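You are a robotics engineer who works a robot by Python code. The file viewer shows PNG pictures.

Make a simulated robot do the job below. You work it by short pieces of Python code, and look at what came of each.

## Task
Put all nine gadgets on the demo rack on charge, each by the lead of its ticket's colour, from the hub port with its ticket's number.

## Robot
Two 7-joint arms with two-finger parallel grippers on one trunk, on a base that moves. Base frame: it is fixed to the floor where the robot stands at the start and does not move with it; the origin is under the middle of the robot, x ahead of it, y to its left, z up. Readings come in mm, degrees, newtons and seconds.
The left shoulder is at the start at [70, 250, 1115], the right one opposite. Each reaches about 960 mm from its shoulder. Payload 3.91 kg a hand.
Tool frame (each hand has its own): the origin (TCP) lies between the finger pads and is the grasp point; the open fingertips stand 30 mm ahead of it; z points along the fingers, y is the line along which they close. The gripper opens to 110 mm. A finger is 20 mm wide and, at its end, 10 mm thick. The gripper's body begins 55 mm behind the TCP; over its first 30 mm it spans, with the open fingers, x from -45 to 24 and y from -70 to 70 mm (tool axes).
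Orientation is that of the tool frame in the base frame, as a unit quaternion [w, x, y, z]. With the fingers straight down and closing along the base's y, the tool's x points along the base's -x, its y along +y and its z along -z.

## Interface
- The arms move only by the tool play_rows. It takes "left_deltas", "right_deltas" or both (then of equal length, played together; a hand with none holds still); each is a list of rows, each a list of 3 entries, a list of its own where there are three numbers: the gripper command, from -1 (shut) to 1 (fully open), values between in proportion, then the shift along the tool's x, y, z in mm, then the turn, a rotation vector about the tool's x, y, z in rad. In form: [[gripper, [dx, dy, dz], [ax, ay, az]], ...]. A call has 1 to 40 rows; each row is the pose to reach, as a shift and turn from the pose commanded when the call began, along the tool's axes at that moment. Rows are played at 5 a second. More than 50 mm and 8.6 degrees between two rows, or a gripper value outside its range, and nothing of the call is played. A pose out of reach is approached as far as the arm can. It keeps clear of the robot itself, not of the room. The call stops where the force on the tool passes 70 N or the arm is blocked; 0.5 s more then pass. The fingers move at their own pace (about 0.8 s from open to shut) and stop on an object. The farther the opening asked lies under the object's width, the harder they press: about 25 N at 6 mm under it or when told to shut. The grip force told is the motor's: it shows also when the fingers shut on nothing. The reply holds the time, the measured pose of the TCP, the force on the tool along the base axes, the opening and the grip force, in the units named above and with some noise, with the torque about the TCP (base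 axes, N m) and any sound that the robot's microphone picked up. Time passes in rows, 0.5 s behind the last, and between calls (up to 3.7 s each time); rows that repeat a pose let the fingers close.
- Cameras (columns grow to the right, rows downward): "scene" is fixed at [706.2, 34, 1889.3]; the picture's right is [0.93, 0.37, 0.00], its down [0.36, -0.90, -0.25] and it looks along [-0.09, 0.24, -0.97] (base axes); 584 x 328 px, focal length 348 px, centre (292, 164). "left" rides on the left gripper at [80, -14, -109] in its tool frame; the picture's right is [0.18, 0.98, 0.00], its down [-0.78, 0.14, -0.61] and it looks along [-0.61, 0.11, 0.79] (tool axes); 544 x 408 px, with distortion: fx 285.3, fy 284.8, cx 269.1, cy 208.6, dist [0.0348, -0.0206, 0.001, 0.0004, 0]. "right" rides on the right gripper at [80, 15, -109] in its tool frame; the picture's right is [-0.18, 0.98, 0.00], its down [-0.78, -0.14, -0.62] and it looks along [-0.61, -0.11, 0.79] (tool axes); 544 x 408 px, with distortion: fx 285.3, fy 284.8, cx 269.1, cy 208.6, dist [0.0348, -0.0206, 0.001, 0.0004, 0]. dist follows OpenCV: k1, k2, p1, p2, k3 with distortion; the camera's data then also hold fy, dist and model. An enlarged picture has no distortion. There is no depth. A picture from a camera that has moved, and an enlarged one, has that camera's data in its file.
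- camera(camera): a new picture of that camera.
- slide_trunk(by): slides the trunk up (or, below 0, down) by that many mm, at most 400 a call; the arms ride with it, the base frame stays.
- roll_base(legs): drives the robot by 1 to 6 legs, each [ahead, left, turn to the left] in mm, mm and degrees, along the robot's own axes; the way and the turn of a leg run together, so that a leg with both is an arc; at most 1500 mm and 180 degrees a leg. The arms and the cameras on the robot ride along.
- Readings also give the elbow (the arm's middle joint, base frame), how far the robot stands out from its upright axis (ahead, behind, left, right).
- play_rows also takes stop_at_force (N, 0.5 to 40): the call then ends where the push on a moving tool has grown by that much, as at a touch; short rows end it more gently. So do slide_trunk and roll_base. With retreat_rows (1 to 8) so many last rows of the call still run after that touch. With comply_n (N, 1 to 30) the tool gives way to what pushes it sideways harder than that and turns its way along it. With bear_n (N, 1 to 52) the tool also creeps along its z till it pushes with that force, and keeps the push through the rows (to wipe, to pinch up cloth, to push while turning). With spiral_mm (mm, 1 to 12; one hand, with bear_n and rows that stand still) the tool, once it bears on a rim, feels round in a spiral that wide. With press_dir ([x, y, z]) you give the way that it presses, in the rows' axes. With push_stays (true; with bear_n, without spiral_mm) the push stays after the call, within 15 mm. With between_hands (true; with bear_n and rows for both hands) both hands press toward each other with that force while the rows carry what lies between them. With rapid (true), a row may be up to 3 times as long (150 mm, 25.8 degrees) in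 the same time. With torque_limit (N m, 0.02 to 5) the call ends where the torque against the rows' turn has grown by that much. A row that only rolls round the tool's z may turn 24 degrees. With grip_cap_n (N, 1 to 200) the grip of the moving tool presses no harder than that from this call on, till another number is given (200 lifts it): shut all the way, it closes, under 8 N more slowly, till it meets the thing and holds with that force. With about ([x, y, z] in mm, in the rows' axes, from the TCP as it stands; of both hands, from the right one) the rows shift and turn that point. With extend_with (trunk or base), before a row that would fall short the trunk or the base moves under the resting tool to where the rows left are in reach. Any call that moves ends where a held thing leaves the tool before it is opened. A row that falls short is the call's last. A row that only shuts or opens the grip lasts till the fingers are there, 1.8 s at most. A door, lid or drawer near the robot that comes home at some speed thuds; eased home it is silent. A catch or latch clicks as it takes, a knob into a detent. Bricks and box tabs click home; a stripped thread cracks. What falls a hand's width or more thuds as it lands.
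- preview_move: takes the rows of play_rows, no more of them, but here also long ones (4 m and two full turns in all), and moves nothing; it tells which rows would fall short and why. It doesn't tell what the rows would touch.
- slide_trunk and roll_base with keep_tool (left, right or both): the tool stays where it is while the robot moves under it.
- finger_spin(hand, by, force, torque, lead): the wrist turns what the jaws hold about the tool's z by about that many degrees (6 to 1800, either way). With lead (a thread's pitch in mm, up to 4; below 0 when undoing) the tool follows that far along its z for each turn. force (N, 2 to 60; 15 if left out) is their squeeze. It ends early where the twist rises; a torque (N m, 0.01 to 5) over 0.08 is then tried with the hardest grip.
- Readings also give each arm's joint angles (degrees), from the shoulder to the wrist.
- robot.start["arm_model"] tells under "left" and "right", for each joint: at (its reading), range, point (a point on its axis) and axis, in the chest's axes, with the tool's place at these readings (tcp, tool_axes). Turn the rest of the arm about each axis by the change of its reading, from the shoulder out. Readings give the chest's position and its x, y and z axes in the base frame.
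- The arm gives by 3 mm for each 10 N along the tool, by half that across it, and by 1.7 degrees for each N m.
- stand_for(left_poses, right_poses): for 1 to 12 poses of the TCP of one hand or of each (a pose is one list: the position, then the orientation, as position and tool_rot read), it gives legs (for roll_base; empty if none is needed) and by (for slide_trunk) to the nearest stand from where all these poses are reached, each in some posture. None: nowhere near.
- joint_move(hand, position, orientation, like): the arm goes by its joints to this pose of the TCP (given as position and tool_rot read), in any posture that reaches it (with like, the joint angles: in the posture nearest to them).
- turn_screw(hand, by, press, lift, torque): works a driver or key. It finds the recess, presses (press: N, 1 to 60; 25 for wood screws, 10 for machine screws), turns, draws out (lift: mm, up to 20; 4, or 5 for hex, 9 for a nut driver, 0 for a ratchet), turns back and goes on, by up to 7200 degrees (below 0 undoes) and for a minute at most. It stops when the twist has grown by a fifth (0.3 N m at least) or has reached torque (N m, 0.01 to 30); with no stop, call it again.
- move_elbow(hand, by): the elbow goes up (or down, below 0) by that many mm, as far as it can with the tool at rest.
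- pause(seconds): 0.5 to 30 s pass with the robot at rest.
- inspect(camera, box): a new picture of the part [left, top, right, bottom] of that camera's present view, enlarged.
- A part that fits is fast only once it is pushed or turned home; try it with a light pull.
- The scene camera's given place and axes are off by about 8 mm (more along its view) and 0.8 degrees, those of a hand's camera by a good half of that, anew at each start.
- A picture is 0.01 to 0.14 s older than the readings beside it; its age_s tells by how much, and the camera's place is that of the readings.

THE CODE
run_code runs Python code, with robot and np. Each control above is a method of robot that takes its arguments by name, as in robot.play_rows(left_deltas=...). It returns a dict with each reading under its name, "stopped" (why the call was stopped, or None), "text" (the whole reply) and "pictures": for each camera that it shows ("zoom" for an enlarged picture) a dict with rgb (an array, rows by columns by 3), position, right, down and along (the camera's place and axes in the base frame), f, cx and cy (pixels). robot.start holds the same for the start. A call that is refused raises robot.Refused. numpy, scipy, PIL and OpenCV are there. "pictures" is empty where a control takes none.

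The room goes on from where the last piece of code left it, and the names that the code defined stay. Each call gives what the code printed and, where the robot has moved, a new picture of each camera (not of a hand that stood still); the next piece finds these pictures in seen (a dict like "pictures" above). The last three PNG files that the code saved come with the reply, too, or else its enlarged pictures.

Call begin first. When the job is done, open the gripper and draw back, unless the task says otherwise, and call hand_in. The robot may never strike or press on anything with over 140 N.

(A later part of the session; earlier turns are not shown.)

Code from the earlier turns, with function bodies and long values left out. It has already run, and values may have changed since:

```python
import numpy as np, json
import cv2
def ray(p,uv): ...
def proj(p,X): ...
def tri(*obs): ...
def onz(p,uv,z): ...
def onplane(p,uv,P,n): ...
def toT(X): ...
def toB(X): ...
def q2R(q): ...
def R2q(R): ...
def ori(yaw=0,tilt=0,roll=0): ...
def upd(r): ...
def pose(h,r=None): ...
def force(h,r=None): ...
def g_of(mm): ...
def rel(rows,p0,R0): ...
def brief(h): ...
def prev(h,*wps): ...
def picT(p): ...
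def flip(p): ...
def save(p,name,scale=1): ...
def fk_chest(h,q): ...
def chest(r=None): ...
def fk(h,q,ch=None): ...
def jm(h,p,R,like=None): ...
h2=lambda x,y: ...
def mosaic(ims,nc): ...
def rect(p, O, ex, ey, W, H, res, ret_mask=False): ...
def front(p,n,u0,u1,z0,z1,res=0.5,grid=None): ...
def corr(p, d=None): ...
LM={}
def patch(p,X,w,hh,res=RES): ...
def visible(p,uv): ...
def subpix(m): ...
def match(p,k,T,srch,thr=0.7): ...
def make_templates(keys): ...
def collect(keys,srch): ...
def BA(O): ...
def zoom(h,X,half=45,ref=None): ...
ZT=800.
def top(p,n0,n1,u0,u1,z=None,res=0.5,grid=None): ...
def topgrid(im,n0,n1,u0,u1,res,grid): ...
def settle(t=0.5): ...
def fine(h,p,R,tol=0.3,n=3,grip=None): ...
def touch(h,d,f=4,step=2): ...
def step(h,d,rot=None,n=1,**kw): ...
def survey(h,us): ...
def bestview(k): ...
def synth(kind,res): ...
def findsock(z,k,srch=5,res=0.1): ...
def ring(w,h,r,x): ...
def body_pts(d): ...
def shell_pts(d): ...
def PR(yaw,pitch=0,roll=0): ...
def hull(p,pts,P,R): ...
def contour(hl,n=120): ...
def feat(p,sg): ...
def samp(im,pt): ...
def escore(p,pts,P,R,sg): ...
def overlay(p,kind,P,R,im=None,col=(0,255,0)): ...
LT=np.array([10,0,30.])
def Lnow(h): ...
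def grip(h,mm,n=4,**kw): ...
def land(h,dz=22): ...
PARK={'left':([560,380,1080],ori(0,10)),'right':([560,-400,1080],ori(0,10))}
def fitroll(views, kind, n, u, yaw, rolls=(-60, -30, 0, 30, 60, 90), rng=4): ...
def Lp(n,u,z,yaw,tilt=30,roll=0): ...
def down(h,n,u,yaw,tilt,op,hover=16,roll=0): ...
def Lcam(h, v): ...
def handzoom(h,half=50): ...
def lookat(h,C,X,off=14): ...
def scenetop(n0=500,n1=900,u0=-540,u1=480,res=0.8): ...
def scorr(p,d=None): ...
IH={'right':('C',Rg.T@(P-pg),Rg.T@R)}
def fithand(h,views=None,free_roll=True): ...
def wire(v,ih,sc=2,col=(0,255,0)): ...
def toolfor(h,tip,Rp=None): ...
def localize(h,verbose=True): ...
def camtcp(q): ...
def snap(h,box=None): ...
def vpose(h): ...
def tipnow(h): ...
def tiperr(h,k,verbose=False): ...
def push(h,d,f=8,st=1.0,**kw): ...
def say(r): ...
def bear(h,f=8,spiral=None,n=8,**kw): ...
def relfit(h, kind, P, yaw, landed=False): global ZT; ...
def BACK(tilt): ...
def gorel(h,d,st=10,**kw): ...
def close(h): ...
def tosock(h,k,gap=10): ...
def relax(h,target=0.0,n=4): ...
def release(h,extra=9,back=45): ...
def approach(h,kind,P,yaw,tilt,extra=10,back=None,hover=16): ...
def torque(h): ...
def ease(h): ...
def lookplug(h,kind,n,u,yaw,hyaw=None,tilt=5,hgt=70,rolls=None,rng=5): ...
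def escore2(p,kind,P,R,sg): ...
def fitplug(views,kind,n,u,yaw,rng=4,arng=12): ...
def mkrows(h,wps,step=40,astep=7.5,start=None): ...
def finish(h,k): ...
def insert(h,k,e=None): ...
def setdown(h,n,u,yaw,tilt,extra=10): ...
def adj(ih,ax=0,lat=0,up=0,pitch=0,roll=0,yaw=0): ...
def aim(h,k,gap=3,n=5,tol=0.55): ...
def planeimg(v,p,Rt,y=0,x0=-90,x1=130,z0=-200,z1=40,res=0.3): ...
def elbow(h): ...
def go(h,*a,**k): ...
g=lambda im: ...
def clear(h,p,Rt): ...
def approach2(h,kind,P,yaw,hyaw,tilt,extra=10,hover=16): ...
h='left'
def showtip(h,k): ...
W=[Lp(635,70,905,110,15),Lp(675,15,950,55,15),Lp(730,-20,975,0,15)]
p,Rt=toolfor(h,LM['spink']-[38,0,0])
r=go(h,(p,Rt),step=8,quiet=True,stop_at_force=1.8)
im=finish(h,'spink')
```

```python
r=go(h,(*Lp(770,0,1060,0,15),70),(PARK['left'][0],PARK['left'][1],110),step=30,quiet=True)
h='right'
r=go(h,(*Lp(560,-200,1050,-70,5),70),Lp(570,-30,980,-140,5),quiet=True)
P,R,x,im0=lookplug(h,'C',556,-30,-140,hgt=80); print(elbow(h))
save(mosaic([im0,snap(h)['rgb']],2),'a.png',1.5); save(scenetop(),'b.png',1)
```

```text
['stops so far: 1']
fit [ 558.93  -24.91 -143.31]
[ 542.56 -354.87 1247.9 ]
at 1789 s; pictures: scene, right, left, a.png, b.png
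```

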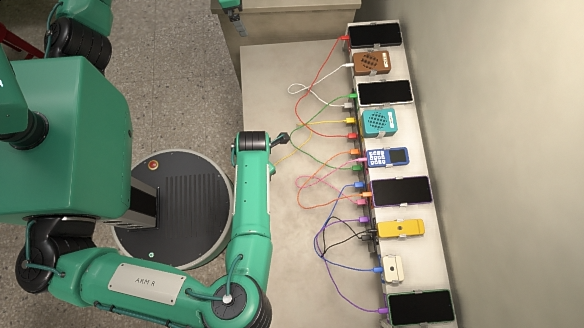

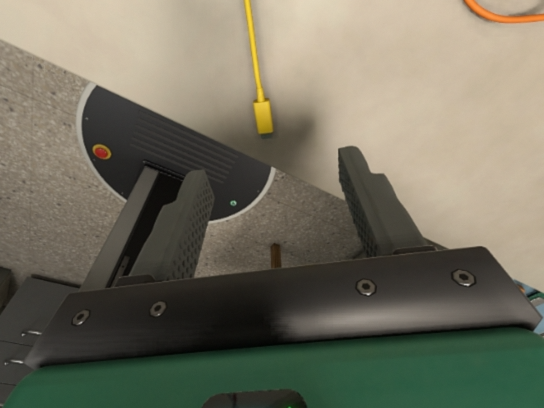

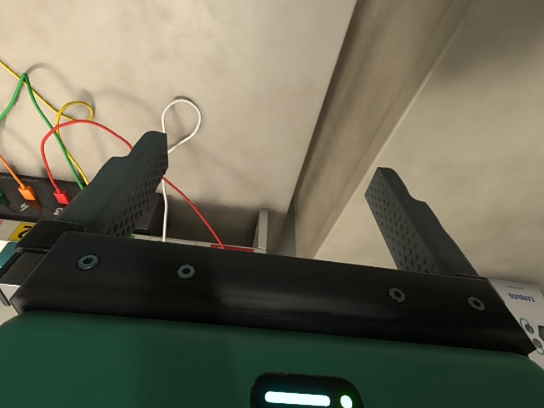

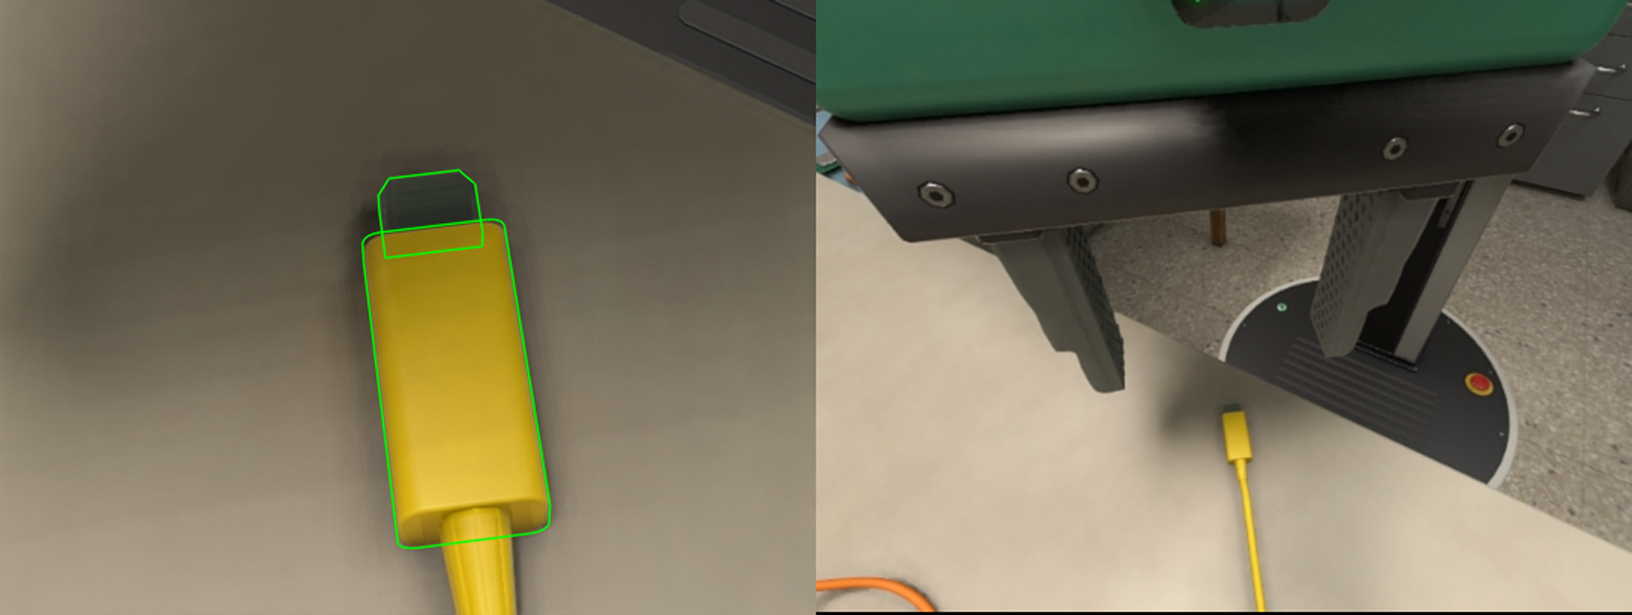

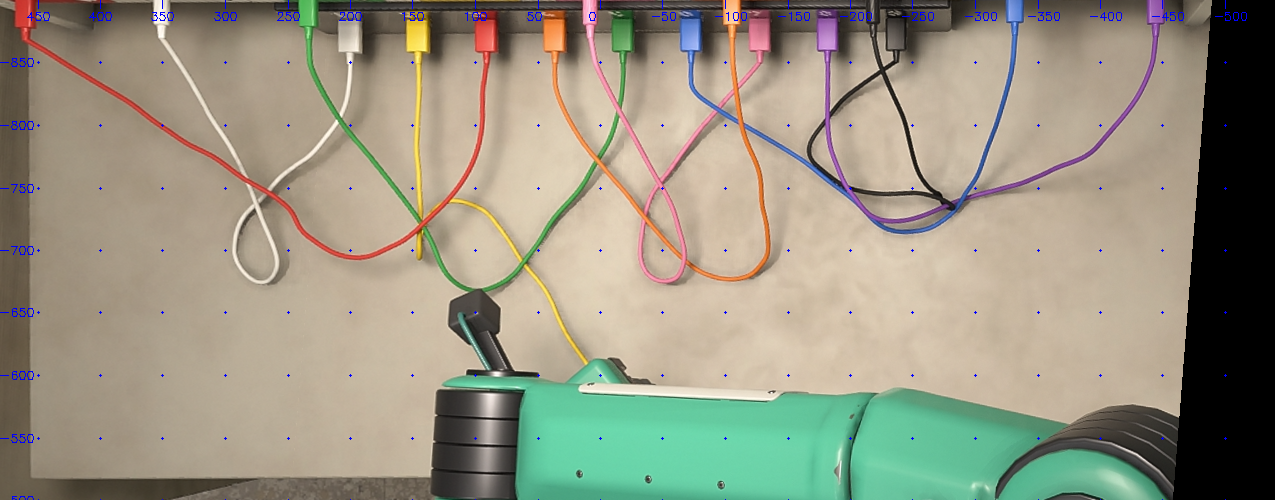

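```python
r=go(h,(*Lp(568,-20,ZT+70,x[2],15),22),step=12,quiet=True)
im=approach(h,'C',P,x[2],15)
close(h); r=gorel(h,[8,6,35],st=7,stop_at_force=2.5)
save(mosaic([im,wire(handzoom(h,45),IH[h],1)],2),'a.png',1.5)
```

```text
['stops so far: 1']
hover [20.19 -0.81 -0.4 ]
landed True [565.92 -17.26 800.32] L(cam) [566.33 -18.44 799.79] e [22.54  1.85 -0.26] want 21.6
closed 11.3 10.8 24.8 [-0.72  0.36  2.8 ]
at 1799 s; pictures: scene, right, a.png
```

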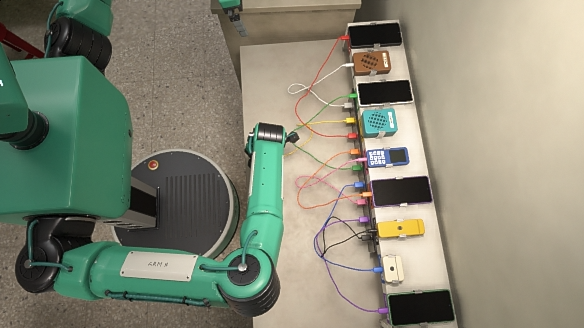

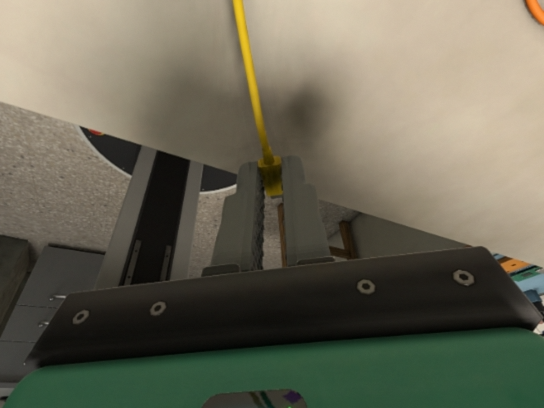

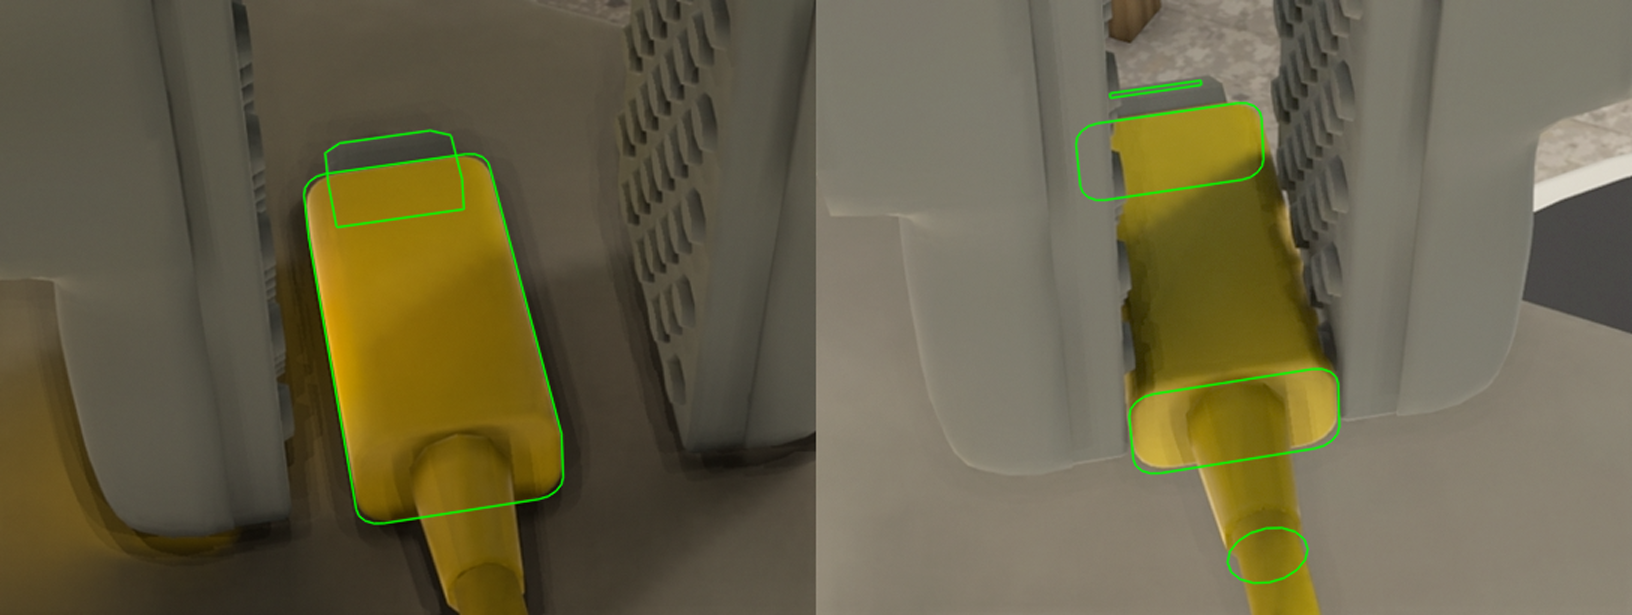

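```python
IH[h]=adj(IH[h],up=0.3,ax=0.1,pitch=-0.8)
W=[Lp(600,10,900,-120,15),Lp(650,40,950,-60,15),Lp(730,62,975,0,15)]
prev(h,*W,toolfor(h,LM['syellow']))
r=go(h,*W,step=10,quiet=True,stop_at_force=1.8); print(r['stopped'],elbow(h),force(h))
save(mosaic([snap(h)['rgb'],snap('left',[384,190,544,370])['rgb']],2),'a.png',1.5)
```

```text
every row is in reach
None [ 556.57 -287.11 1246.  ] [ 0.22 -0.22 -0.5 ]
at 1809 s; pictures: scene, right, a.png
```

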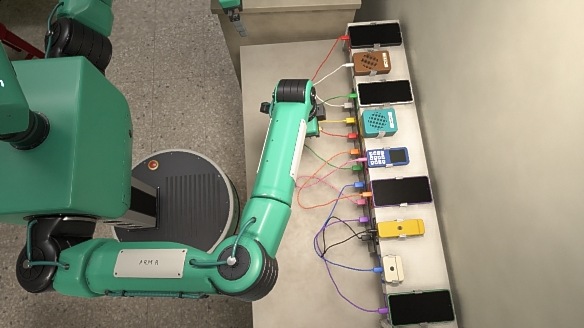

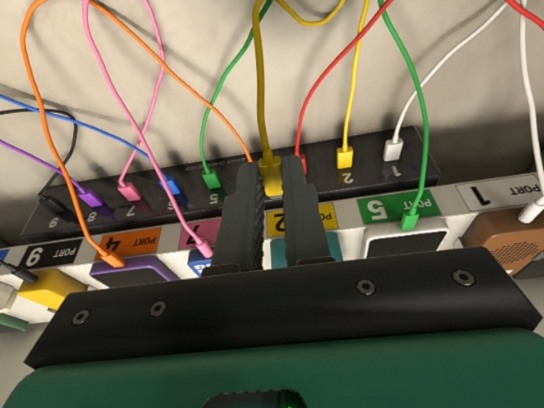

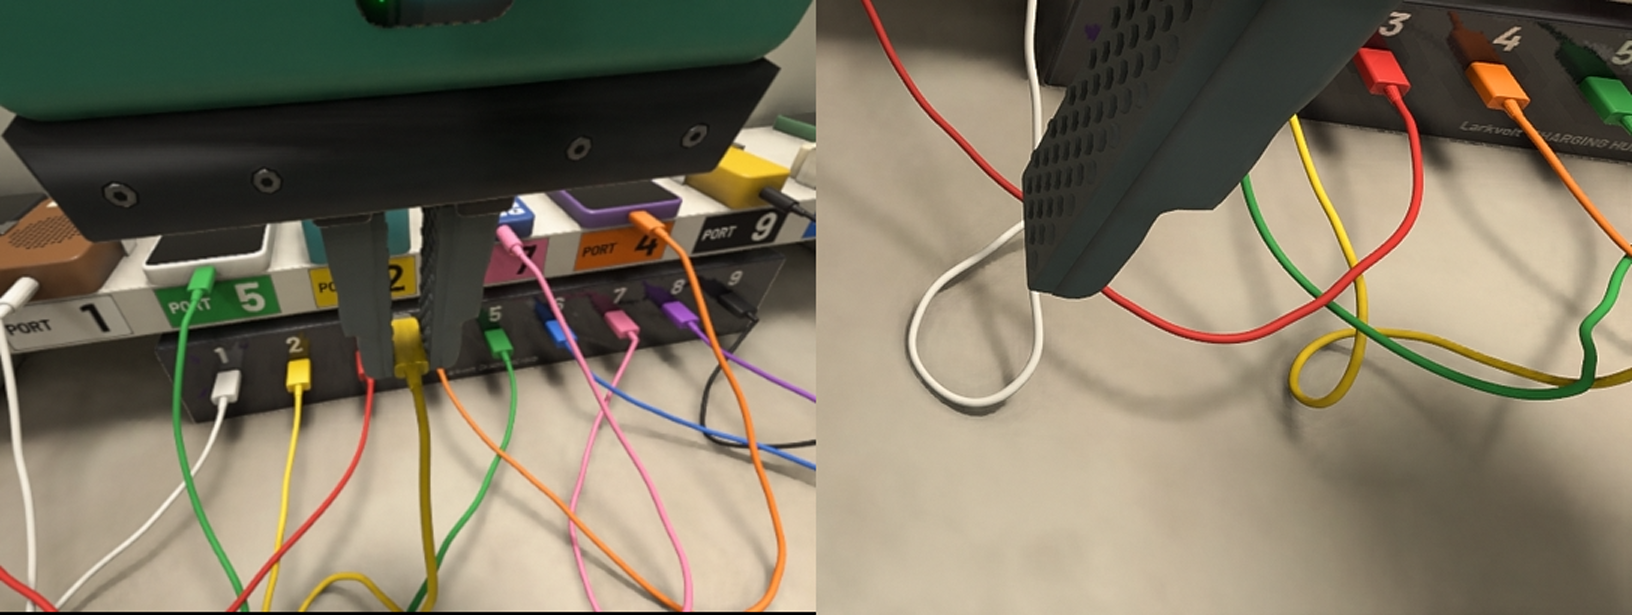

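```python
p,Rt=toolfor(h,LM['syellow']-[38,0,0]); r=go(h,(p,Rt),step=6,quiet=True,stop_at_force=1.6); print(r['stopped'],force(h))
p,Rt=toolfor(h,LM['syellow']-[10,0,0]); r=go(h,(p,Rt),(p,Rt),step=4,quiet=True,stop_at_force=1.6); settle(0.8); print(r['stopped'],force(h))
e=aim(h,'syellow',tol=0.45); print(force(h))
save(mosaic([wire(handzoom(h,50),IH[h],1),cv2.resize(showtip(h,'syellow'),None,fx=.5,fy=.5),snap(h)['rgb'],snap('left',[384,190,544,370])['rgb']],2),'a.png',1.4)
```

```text
None [-0.04 -0.31  0.  ]
None [ 0.22  0.67 -1.2 ]
 aim err [-9.96  1.23 -0.57]
 aim err [-3.32  0.48 -0.74]
 aim err [-3.1   0.76  0.06]
 aim err [-2.91  0.97  0.95]
 aim err [-3.02 -0.12  0.65]
[-0.8  -0.05  0.1 ]
tip-sock (no loc) [-2.85 -0.8   1.17]
at 1818 s; pictures: scene, right, a.png
```

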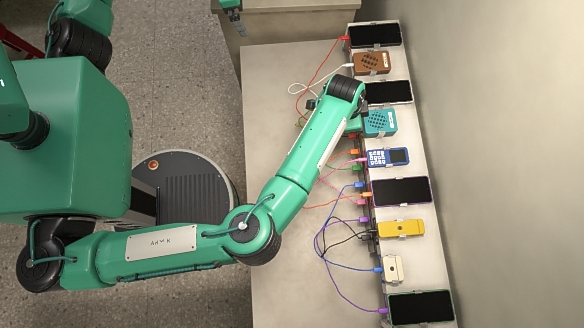

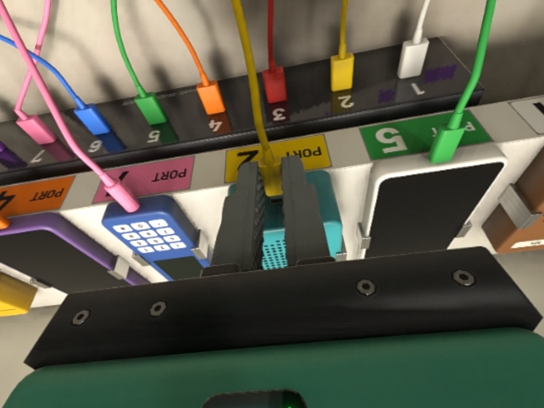

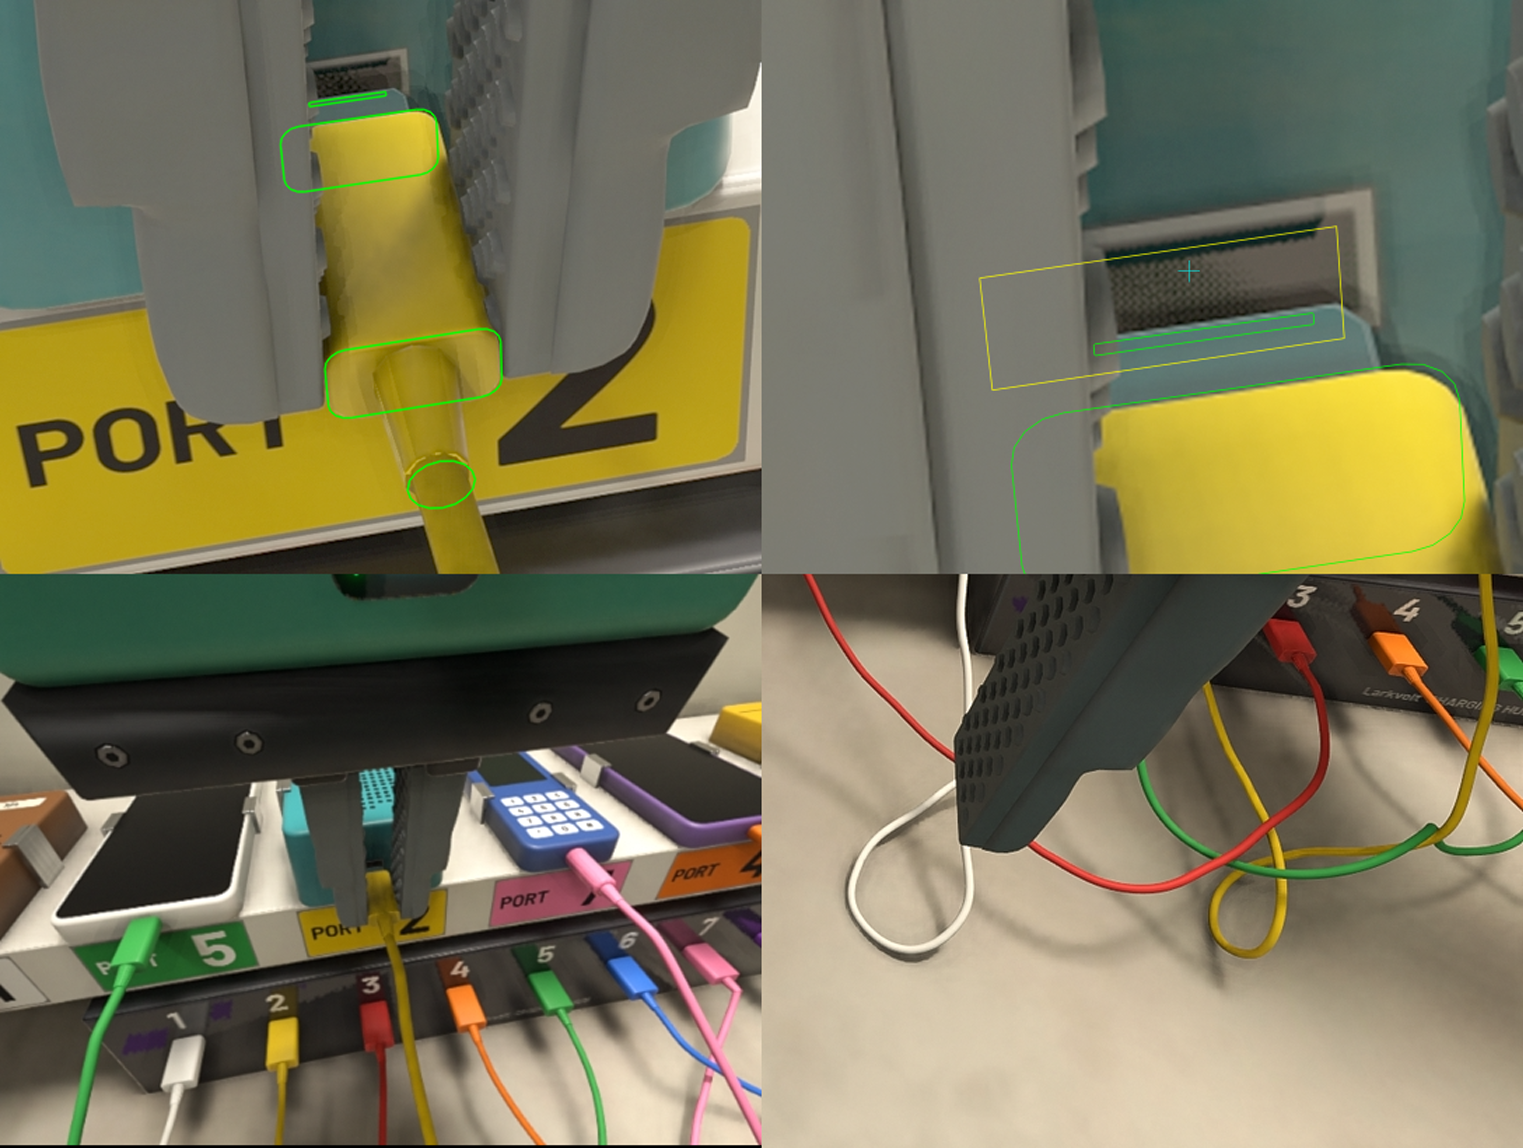

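```python
im=finish(h,'syellow'); save(im,'a.png',1.5)
```

```text
['stops so far: 1', "stopped in row 10 (right hand): the force on the tool changed by as much as was asked; the commanded pose now lies on the row's line, as far along as the tool got"]
  F [-0.31 -1.52 -1.  ] open 10.9
 after feed [ 1.51 -0.44  0.69] [0.18 1.25 0.1 ]
   ['heard: snap', 'stops so far: 1']
  F [-12.3    0.21   0.9 ] open 10.8
 after press [6.27 0.09 0.69] snap True
  eased [-10.47   0.3    0.5 ]
   ['stops so far: 1']
DONE syellow
at 1828 s; pictures: scene, right, a.png
```

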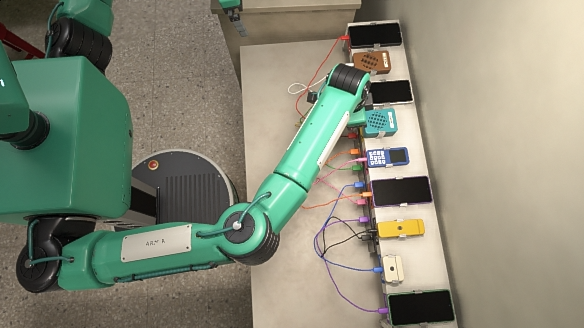

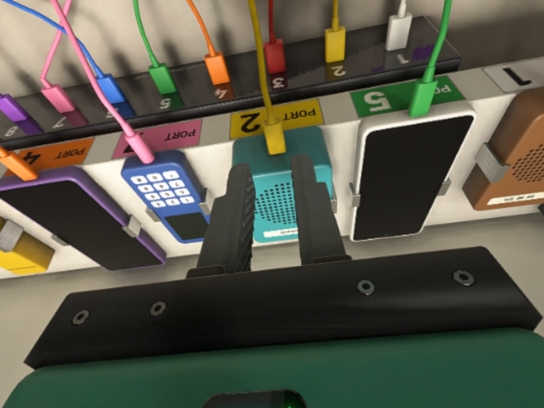

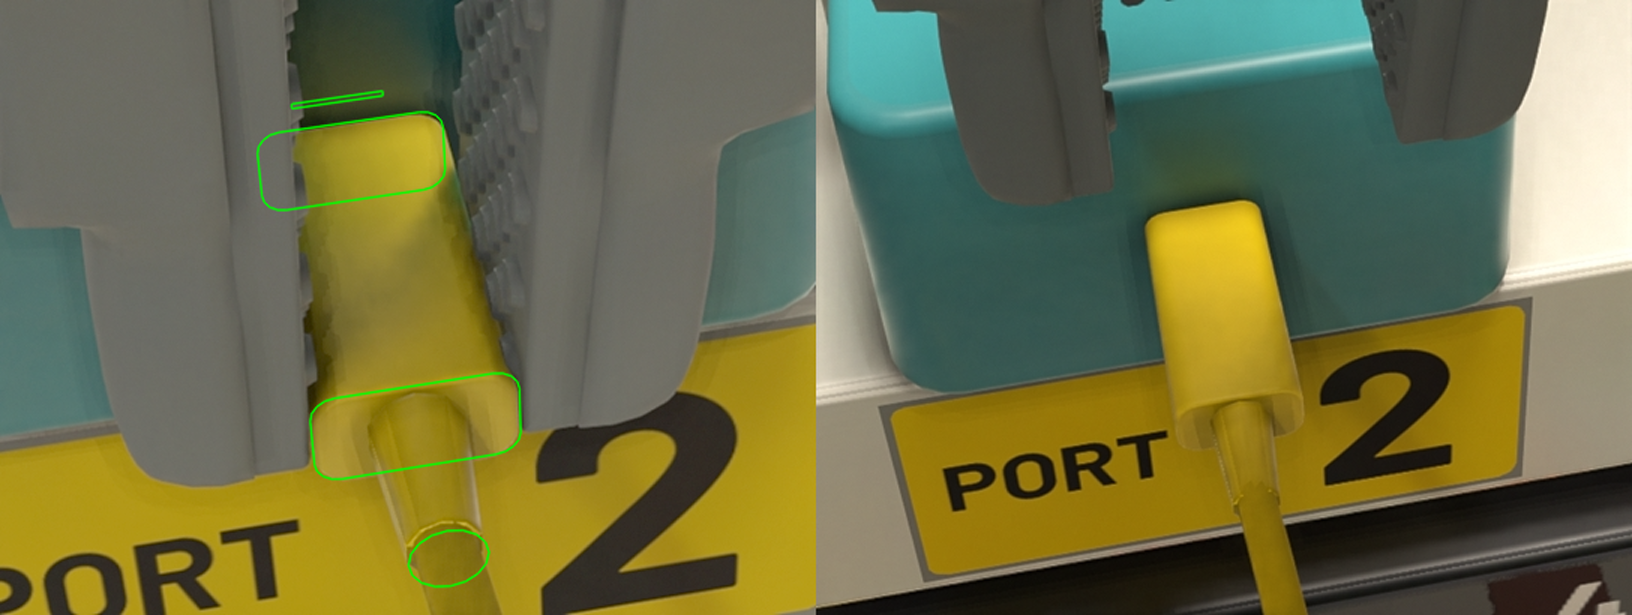

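```python
def lab(im,s):
    im=im.copy(); cv2.putText(im,s,(5,22),0,0.7,(255,255,255),2); return im
def look(h,k): return lab(g(zoom(h,LM[k]-[10,0,0],24)['rgb']) if k in('sblack','hp9') else zoom(h,LM[k]-[10,0,0],24)['rgb'],k)
CH={}
r=go(h,(*Lp(830,60,1060,0,5),110),step=15,quiet=True)
for u_,ks in [(-20,['spink','hp4','hp5','hp6']),(-170,['sorange','sblack','hp7','hp8','hp9']),(-370,['sblue','spurple'])]:
    r=go(h,Lp(860,u_-15,1060,0,-2),step=25,quiet=True)
    for k in ks: CH[k]=look(h,k)
save(mosaic([CH[k] for k in ['spink','sorange','sblack','sblue','spurple']],3),'a.png',1.0)
save(mosaic([CH[k] for k in ['hp4','hp5','hp6','hp7','hp8','hp9']],3),'b.png',1.0)
```

```text
at 1836 s; pictures: scene, right, a.png, b.png
```

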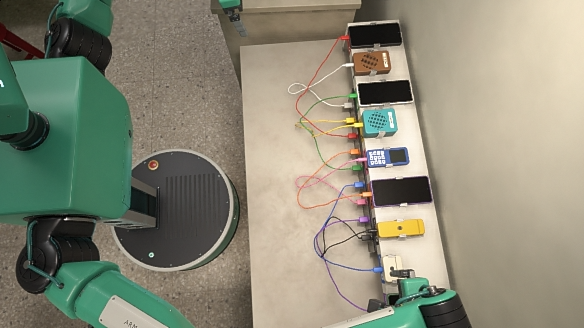

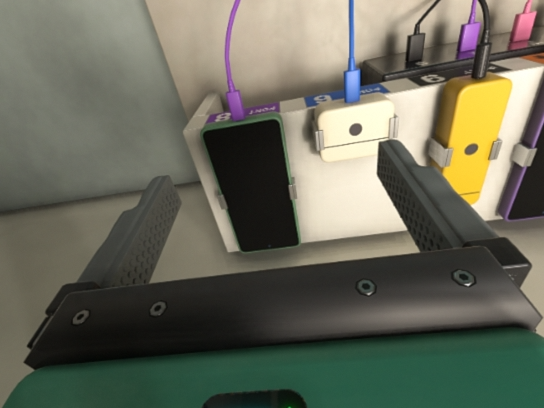

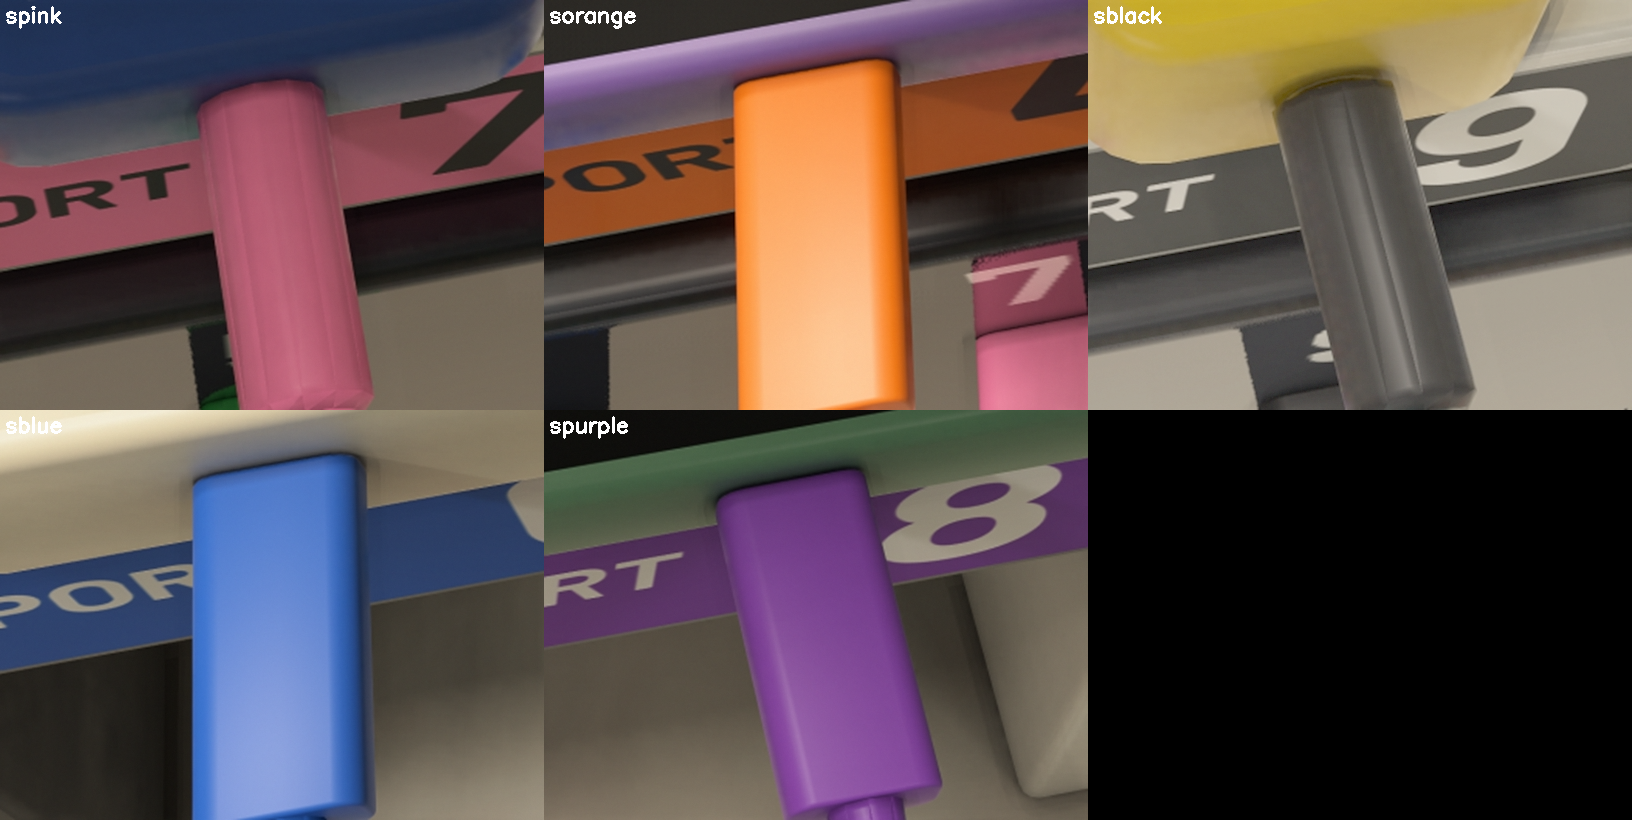

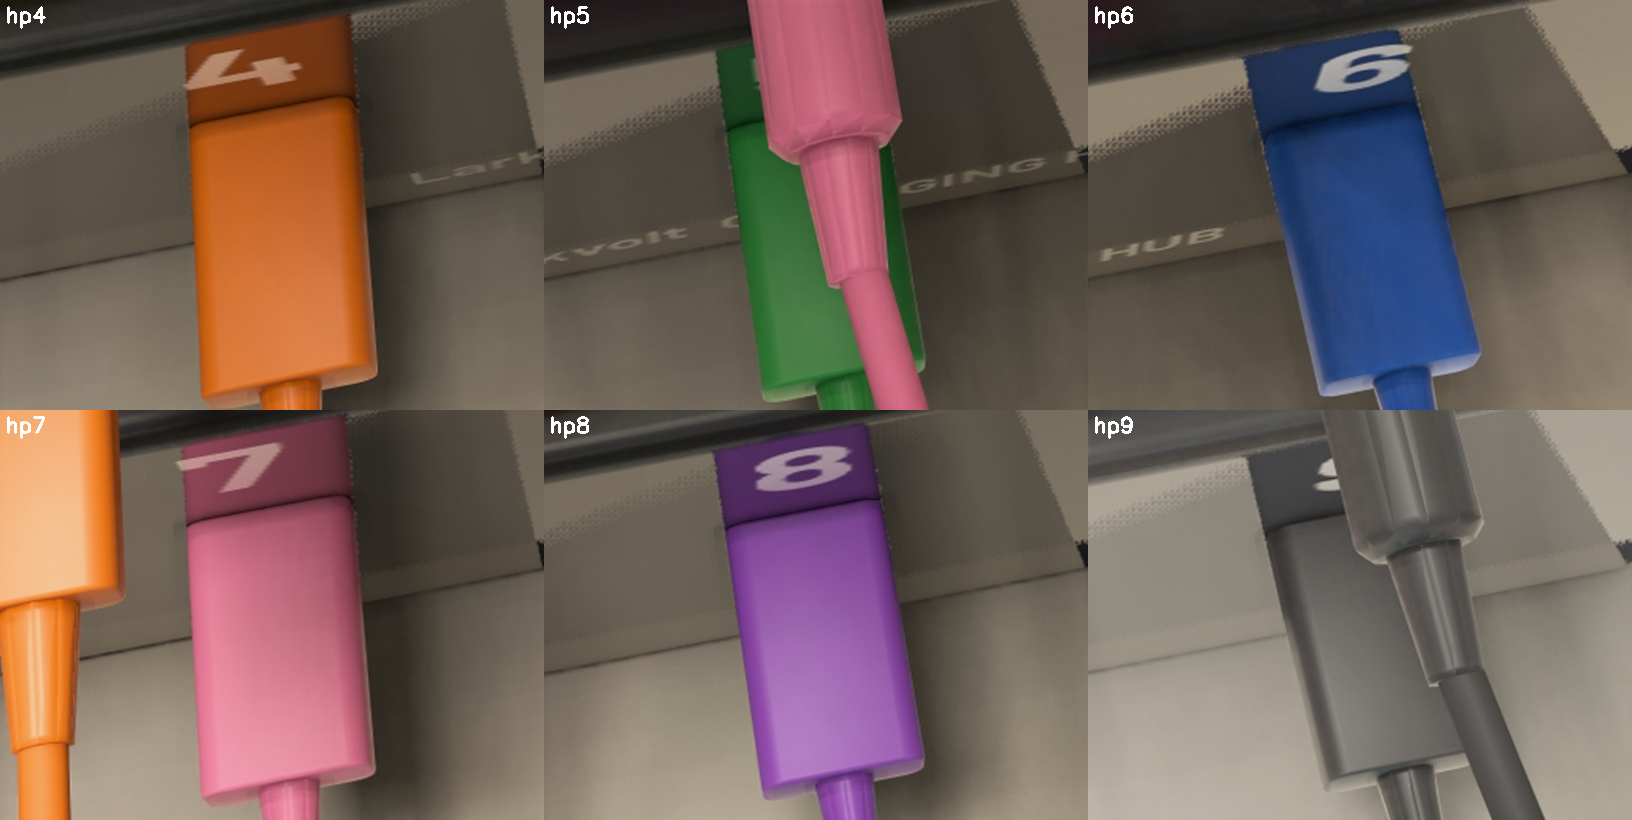

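```python
ims=[]
for k in ['sblack','spink']:
    r=go(h,Lp(885,LM[k][1]-15,1030,0,-8),step=25,quiet=True)
    z=zoom(h,LM[k]-[4,0,0],12); print(z['position']-LM[k]); ims.append(lab(z['rgb'],k))
    z=zoom(h,LM[k]-[16,0,0],26); ims.append(lab(overlay(z,'B',LM[k],np.eye(3)),k))
save(mosaic(ims,2),'a.png',1.4)
```

```text
[-42.62  -1.01 225.1 ]
   ['right hand out of reach, approached as far as the arm can: row 7 (row 7: joint 4 at its end (1 is at the shoulder); short by 24.0 mm and 0.0 degrees)', 'stops so far: 1']
right t 1840.0 p [ 900.57  -88.87 1059.6 ] z [-0.13  0.   -0.99] y [-0.    1.    0.01] F [0.94 0.09 0.3 ] open 110.1 gf 0.1 elb [ 560. -153. 1196.] stop None
Traceback (most recent call last):
  File "code242", line 3, in <module>
    r=go(h,Lp(885,LM[k][1]-15,1030,0,-8),step=25,quiet=True)
  File "code158", line 7, in go
    say(r);brief(h);raise RuntimeError('move fell short')
                    ^^^^^^^^^^^^^^^^^^^^^^^^^^^^^^^^^^^^^
RuntimeError: move fell short
at 1840 s; pictures: scene, right, 2922_zoom.png, 2924_zoom.png
```

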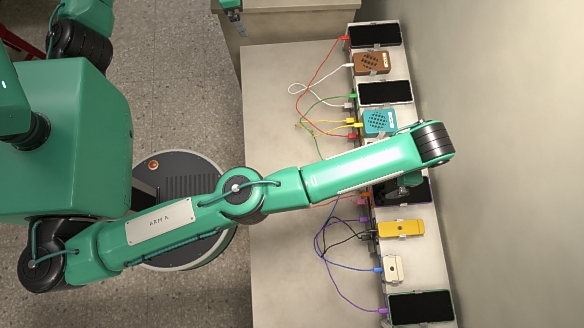

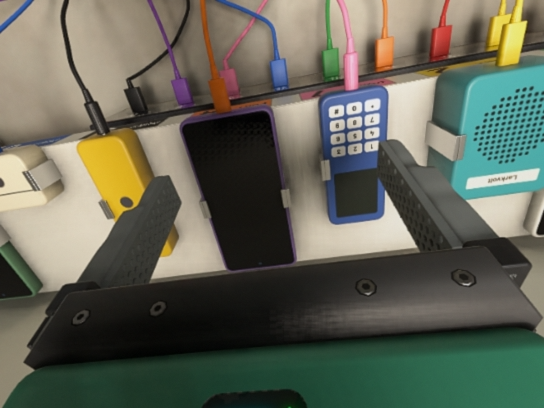

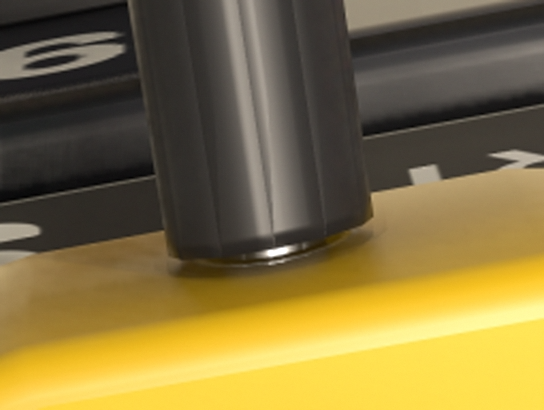

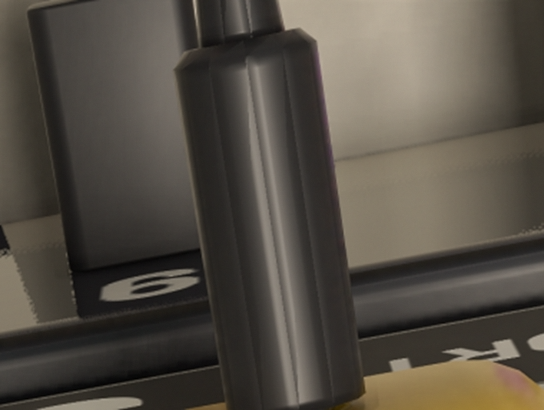

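```python
z=zoom(h,LM['spink']-[4,0,0],12); print(z['position']-LM['spink'])
z2=zoom(h,LM['spink']-[16,0,0],26)
z3=zoom(h,LM['sblack']-[4,0,0],12); z4=zoom(h,LM['sorange']-[4,0,0],12)
save(mosaic([ims[0],lab(z['rgb'],'spink'),lab(z4['rgb'],'sorange'),ims[1],overlay(z2,'B',LM['spink'],np.eye(3)),lab(z3['rgb'],'black oblique')],3),'a.png',1.0)
```

```text
[-40.55 -48.81 230.86]
at 1840 s; pictures: a.png
```

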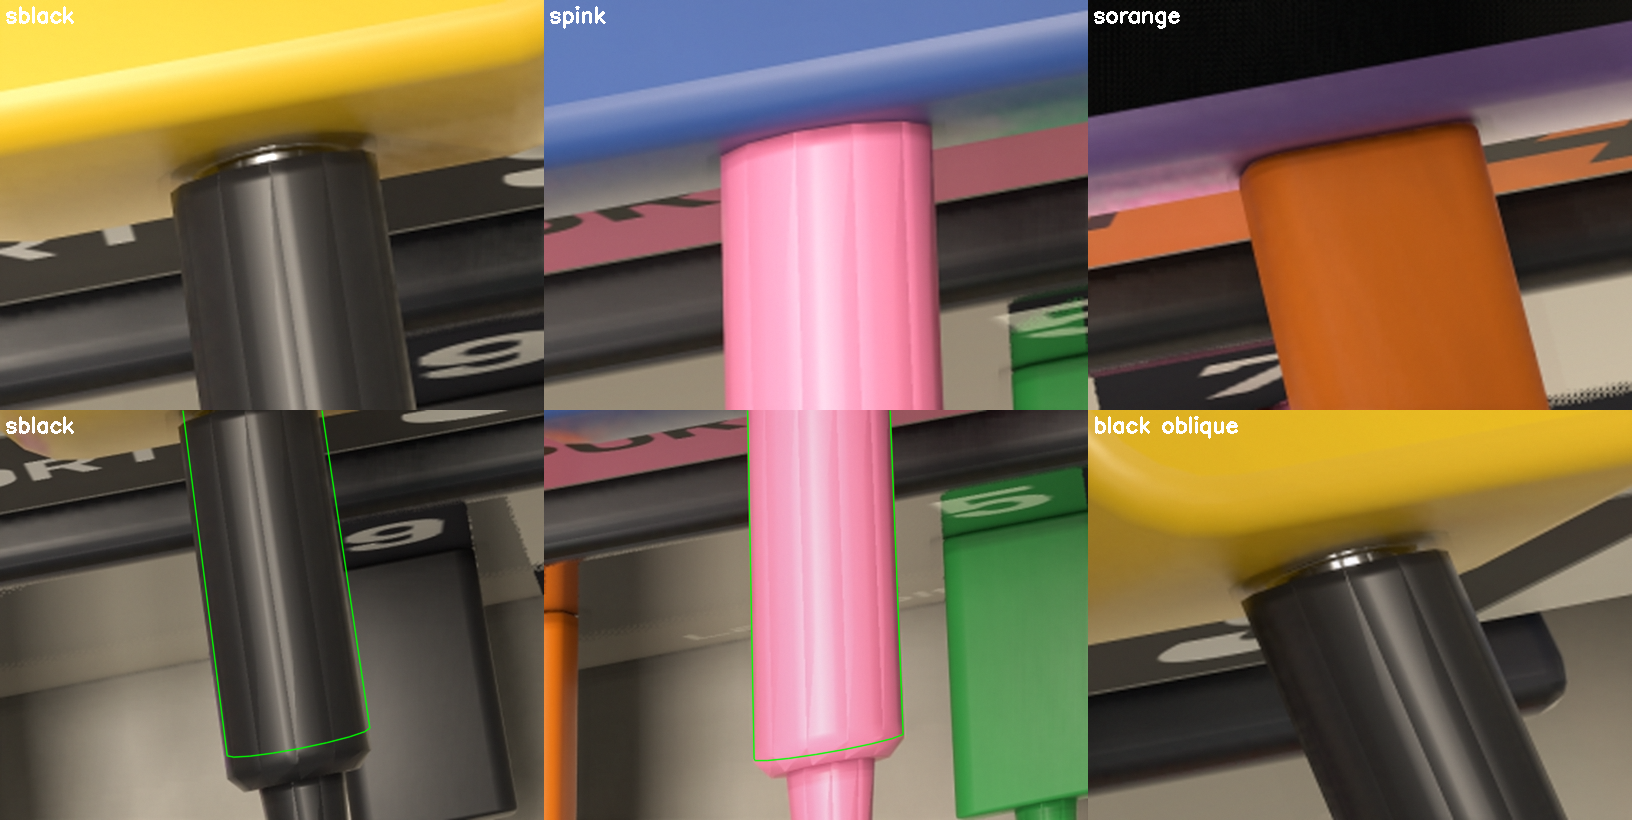

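```python
t=ori(0,15).T@(np.array([21.6,0,5.0]))+LT; IH[h]=('B',t,ori(0,15).T)
p,Rt=toolfor(h,LM['sblack']+[7.8,0,0])
r=go(h,(*Lp(850,-223,1030,0,10),22),(p-Rt[:,2]*22,Rt),(p-Rt[:,2]*22,Rt),step=20,quiet=True)
e=tiperr(h,'sblack',True); want=np.array([7.8,0,0])-Rt[:,2]*22; print(e,want)
step(h,want-e,n=3)
r=gorel(h,Rt[:,2]*22,st=3,stop_at_force=2.5); print(r['stopped'])
e=tiperr(h,'sblack',True); print(e)
save(wire(handzoom(h,45),IH[h],2),'a.png')
```

```text
loc [ 0.52  0.58 -0.82] ['tdorange', 'tdblack', 'tpblack', 'tpblue'] res 1.0
[-1.28  1.44 20.49] [ 2.11  0.   21.25]
None
loc [-0.48 -0.71  0.07] ['tdorange', 'tpblack', 'tpblue'] res 0.4
[ 9.24  0.27 -0.01]
at 1846 s; pictures: scene, right, a.png
```

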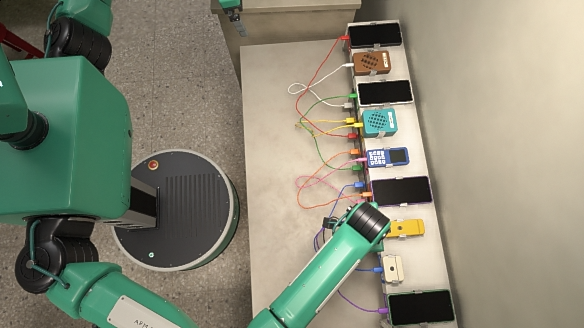

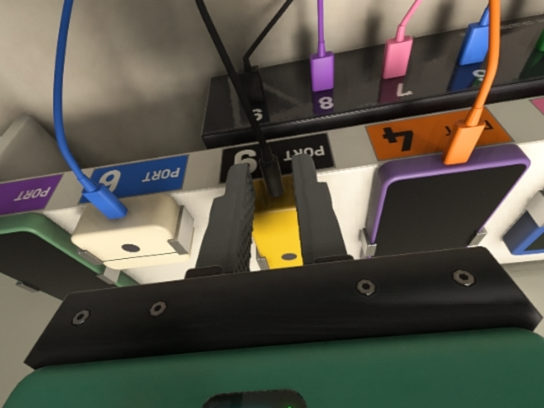

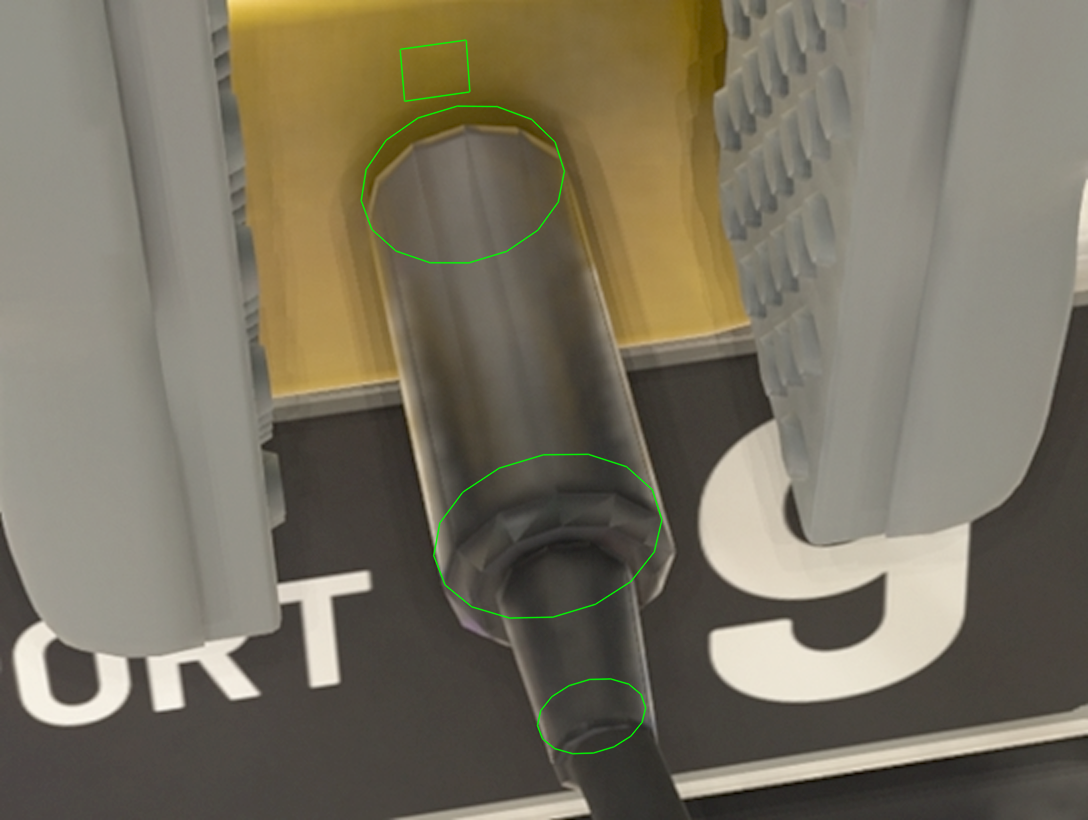

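```python
step(h,[-2.0,-0.2,-0.5],n=3); print(tiperr(h,'sblack'))
close(h); F=force(h)
if np.abs(F[1:]).max()>2: step(h,np.r_[0,np.clip(F[1:]*0.15,-.7,.7)],n=2)
e0=tiperr(h,'sblack'); print(e0)
for f0 in (13,16):
    r=bear(h,f0,n=12); print(f0,'snap' in r['text'],tiperr(h,'sblack'))
save(wire(handzoom(h,45),IH[h],2),'a.png',0.8)
```

```text
[ 8.04  0.09 -1.05]
closed 9.5 8.9 24.6 [0.22 0.22 0.2 ]
[ 8.24  0.26 -0.75]
   ['stops so far: 1']
  F [-12.79  -0.33   1.8 ] open 8.9
13 False [ 8.83  0.22 -0.77]
   ['stops so far: 1']
  F [-17.08  -2.43   1.9 ] open 8.9
16 False [ 8.93  0.28 -0.87]
at 1856 s; pictures: scene, right, a.png
```

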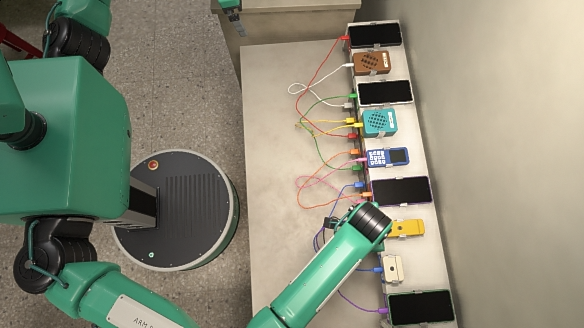

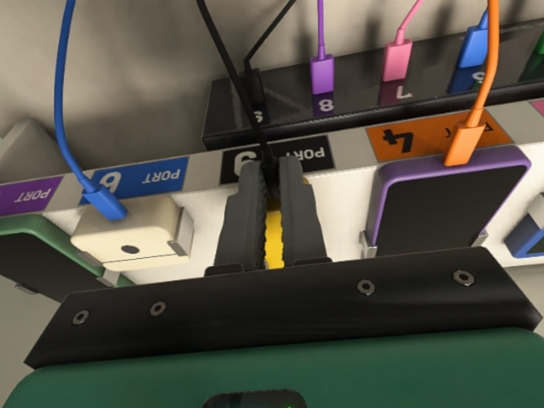

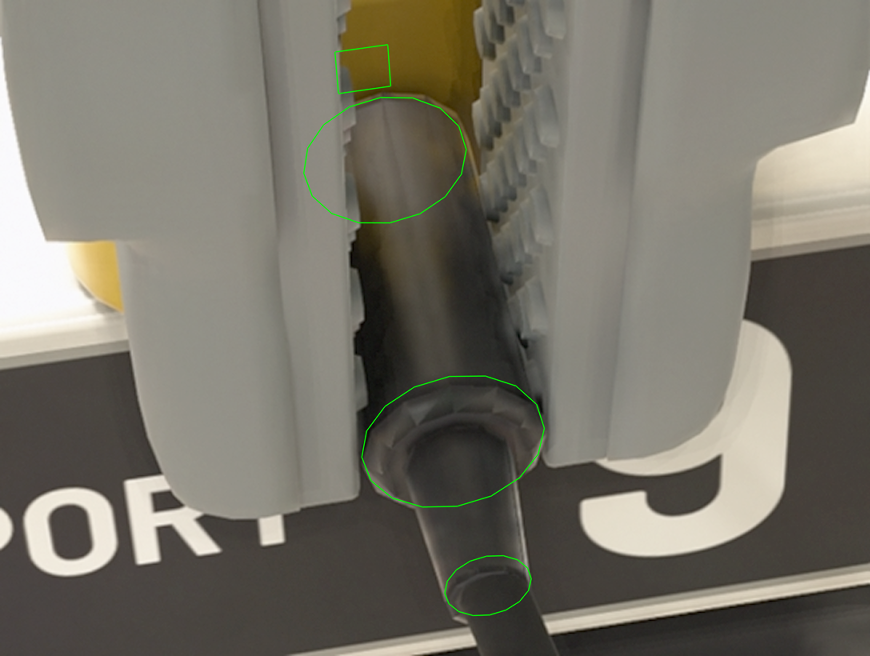

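```python
for i in range(12):
    r=step(h,[-1.2,0,0],n=2); F=force(h); e=tiperr(h,'sblack')
    print(i,F,e,[l for l in r['text'].split('\n') if 'heard' in l])
    if e[0]<4.0 or F[0]>14: break
```

```text
0 [-15.03  -0.78   1.8 ] [ 8.91  0.35 -0.78] []
1 [-10.06  -3.14   2.3 ] [ 8.97  0.28 -0.8 ] []
2 [-5.99 -1.04  2.3 ] [ 8.83  0.23 -0.73] []
3 [-3.53  0.76  2.  ] [ 8.92  0.35 -0.81] []
4 [-1.52  0.31  1.4 ] [ 8.88  0.28 -0.76] []
5 [3.13 0.67 2.2 ] [ 8.87  0.29 -0.76] []
6 [7.2  1.22 1.  ] [ 8.6   0.34 -0.74] []
7 [ 8.85  0.5  -0.4 ] [ 7.71  0.35 -0.85] []
8 [ 7.96 -0.39 -0.1 ] [ 6.35  0.33 -0.93] []
9 [ 3.22  1.08 -0.3 ] [ 2.61  0.31 -0.96] []
at 1861 s; pictures: scene, right
```

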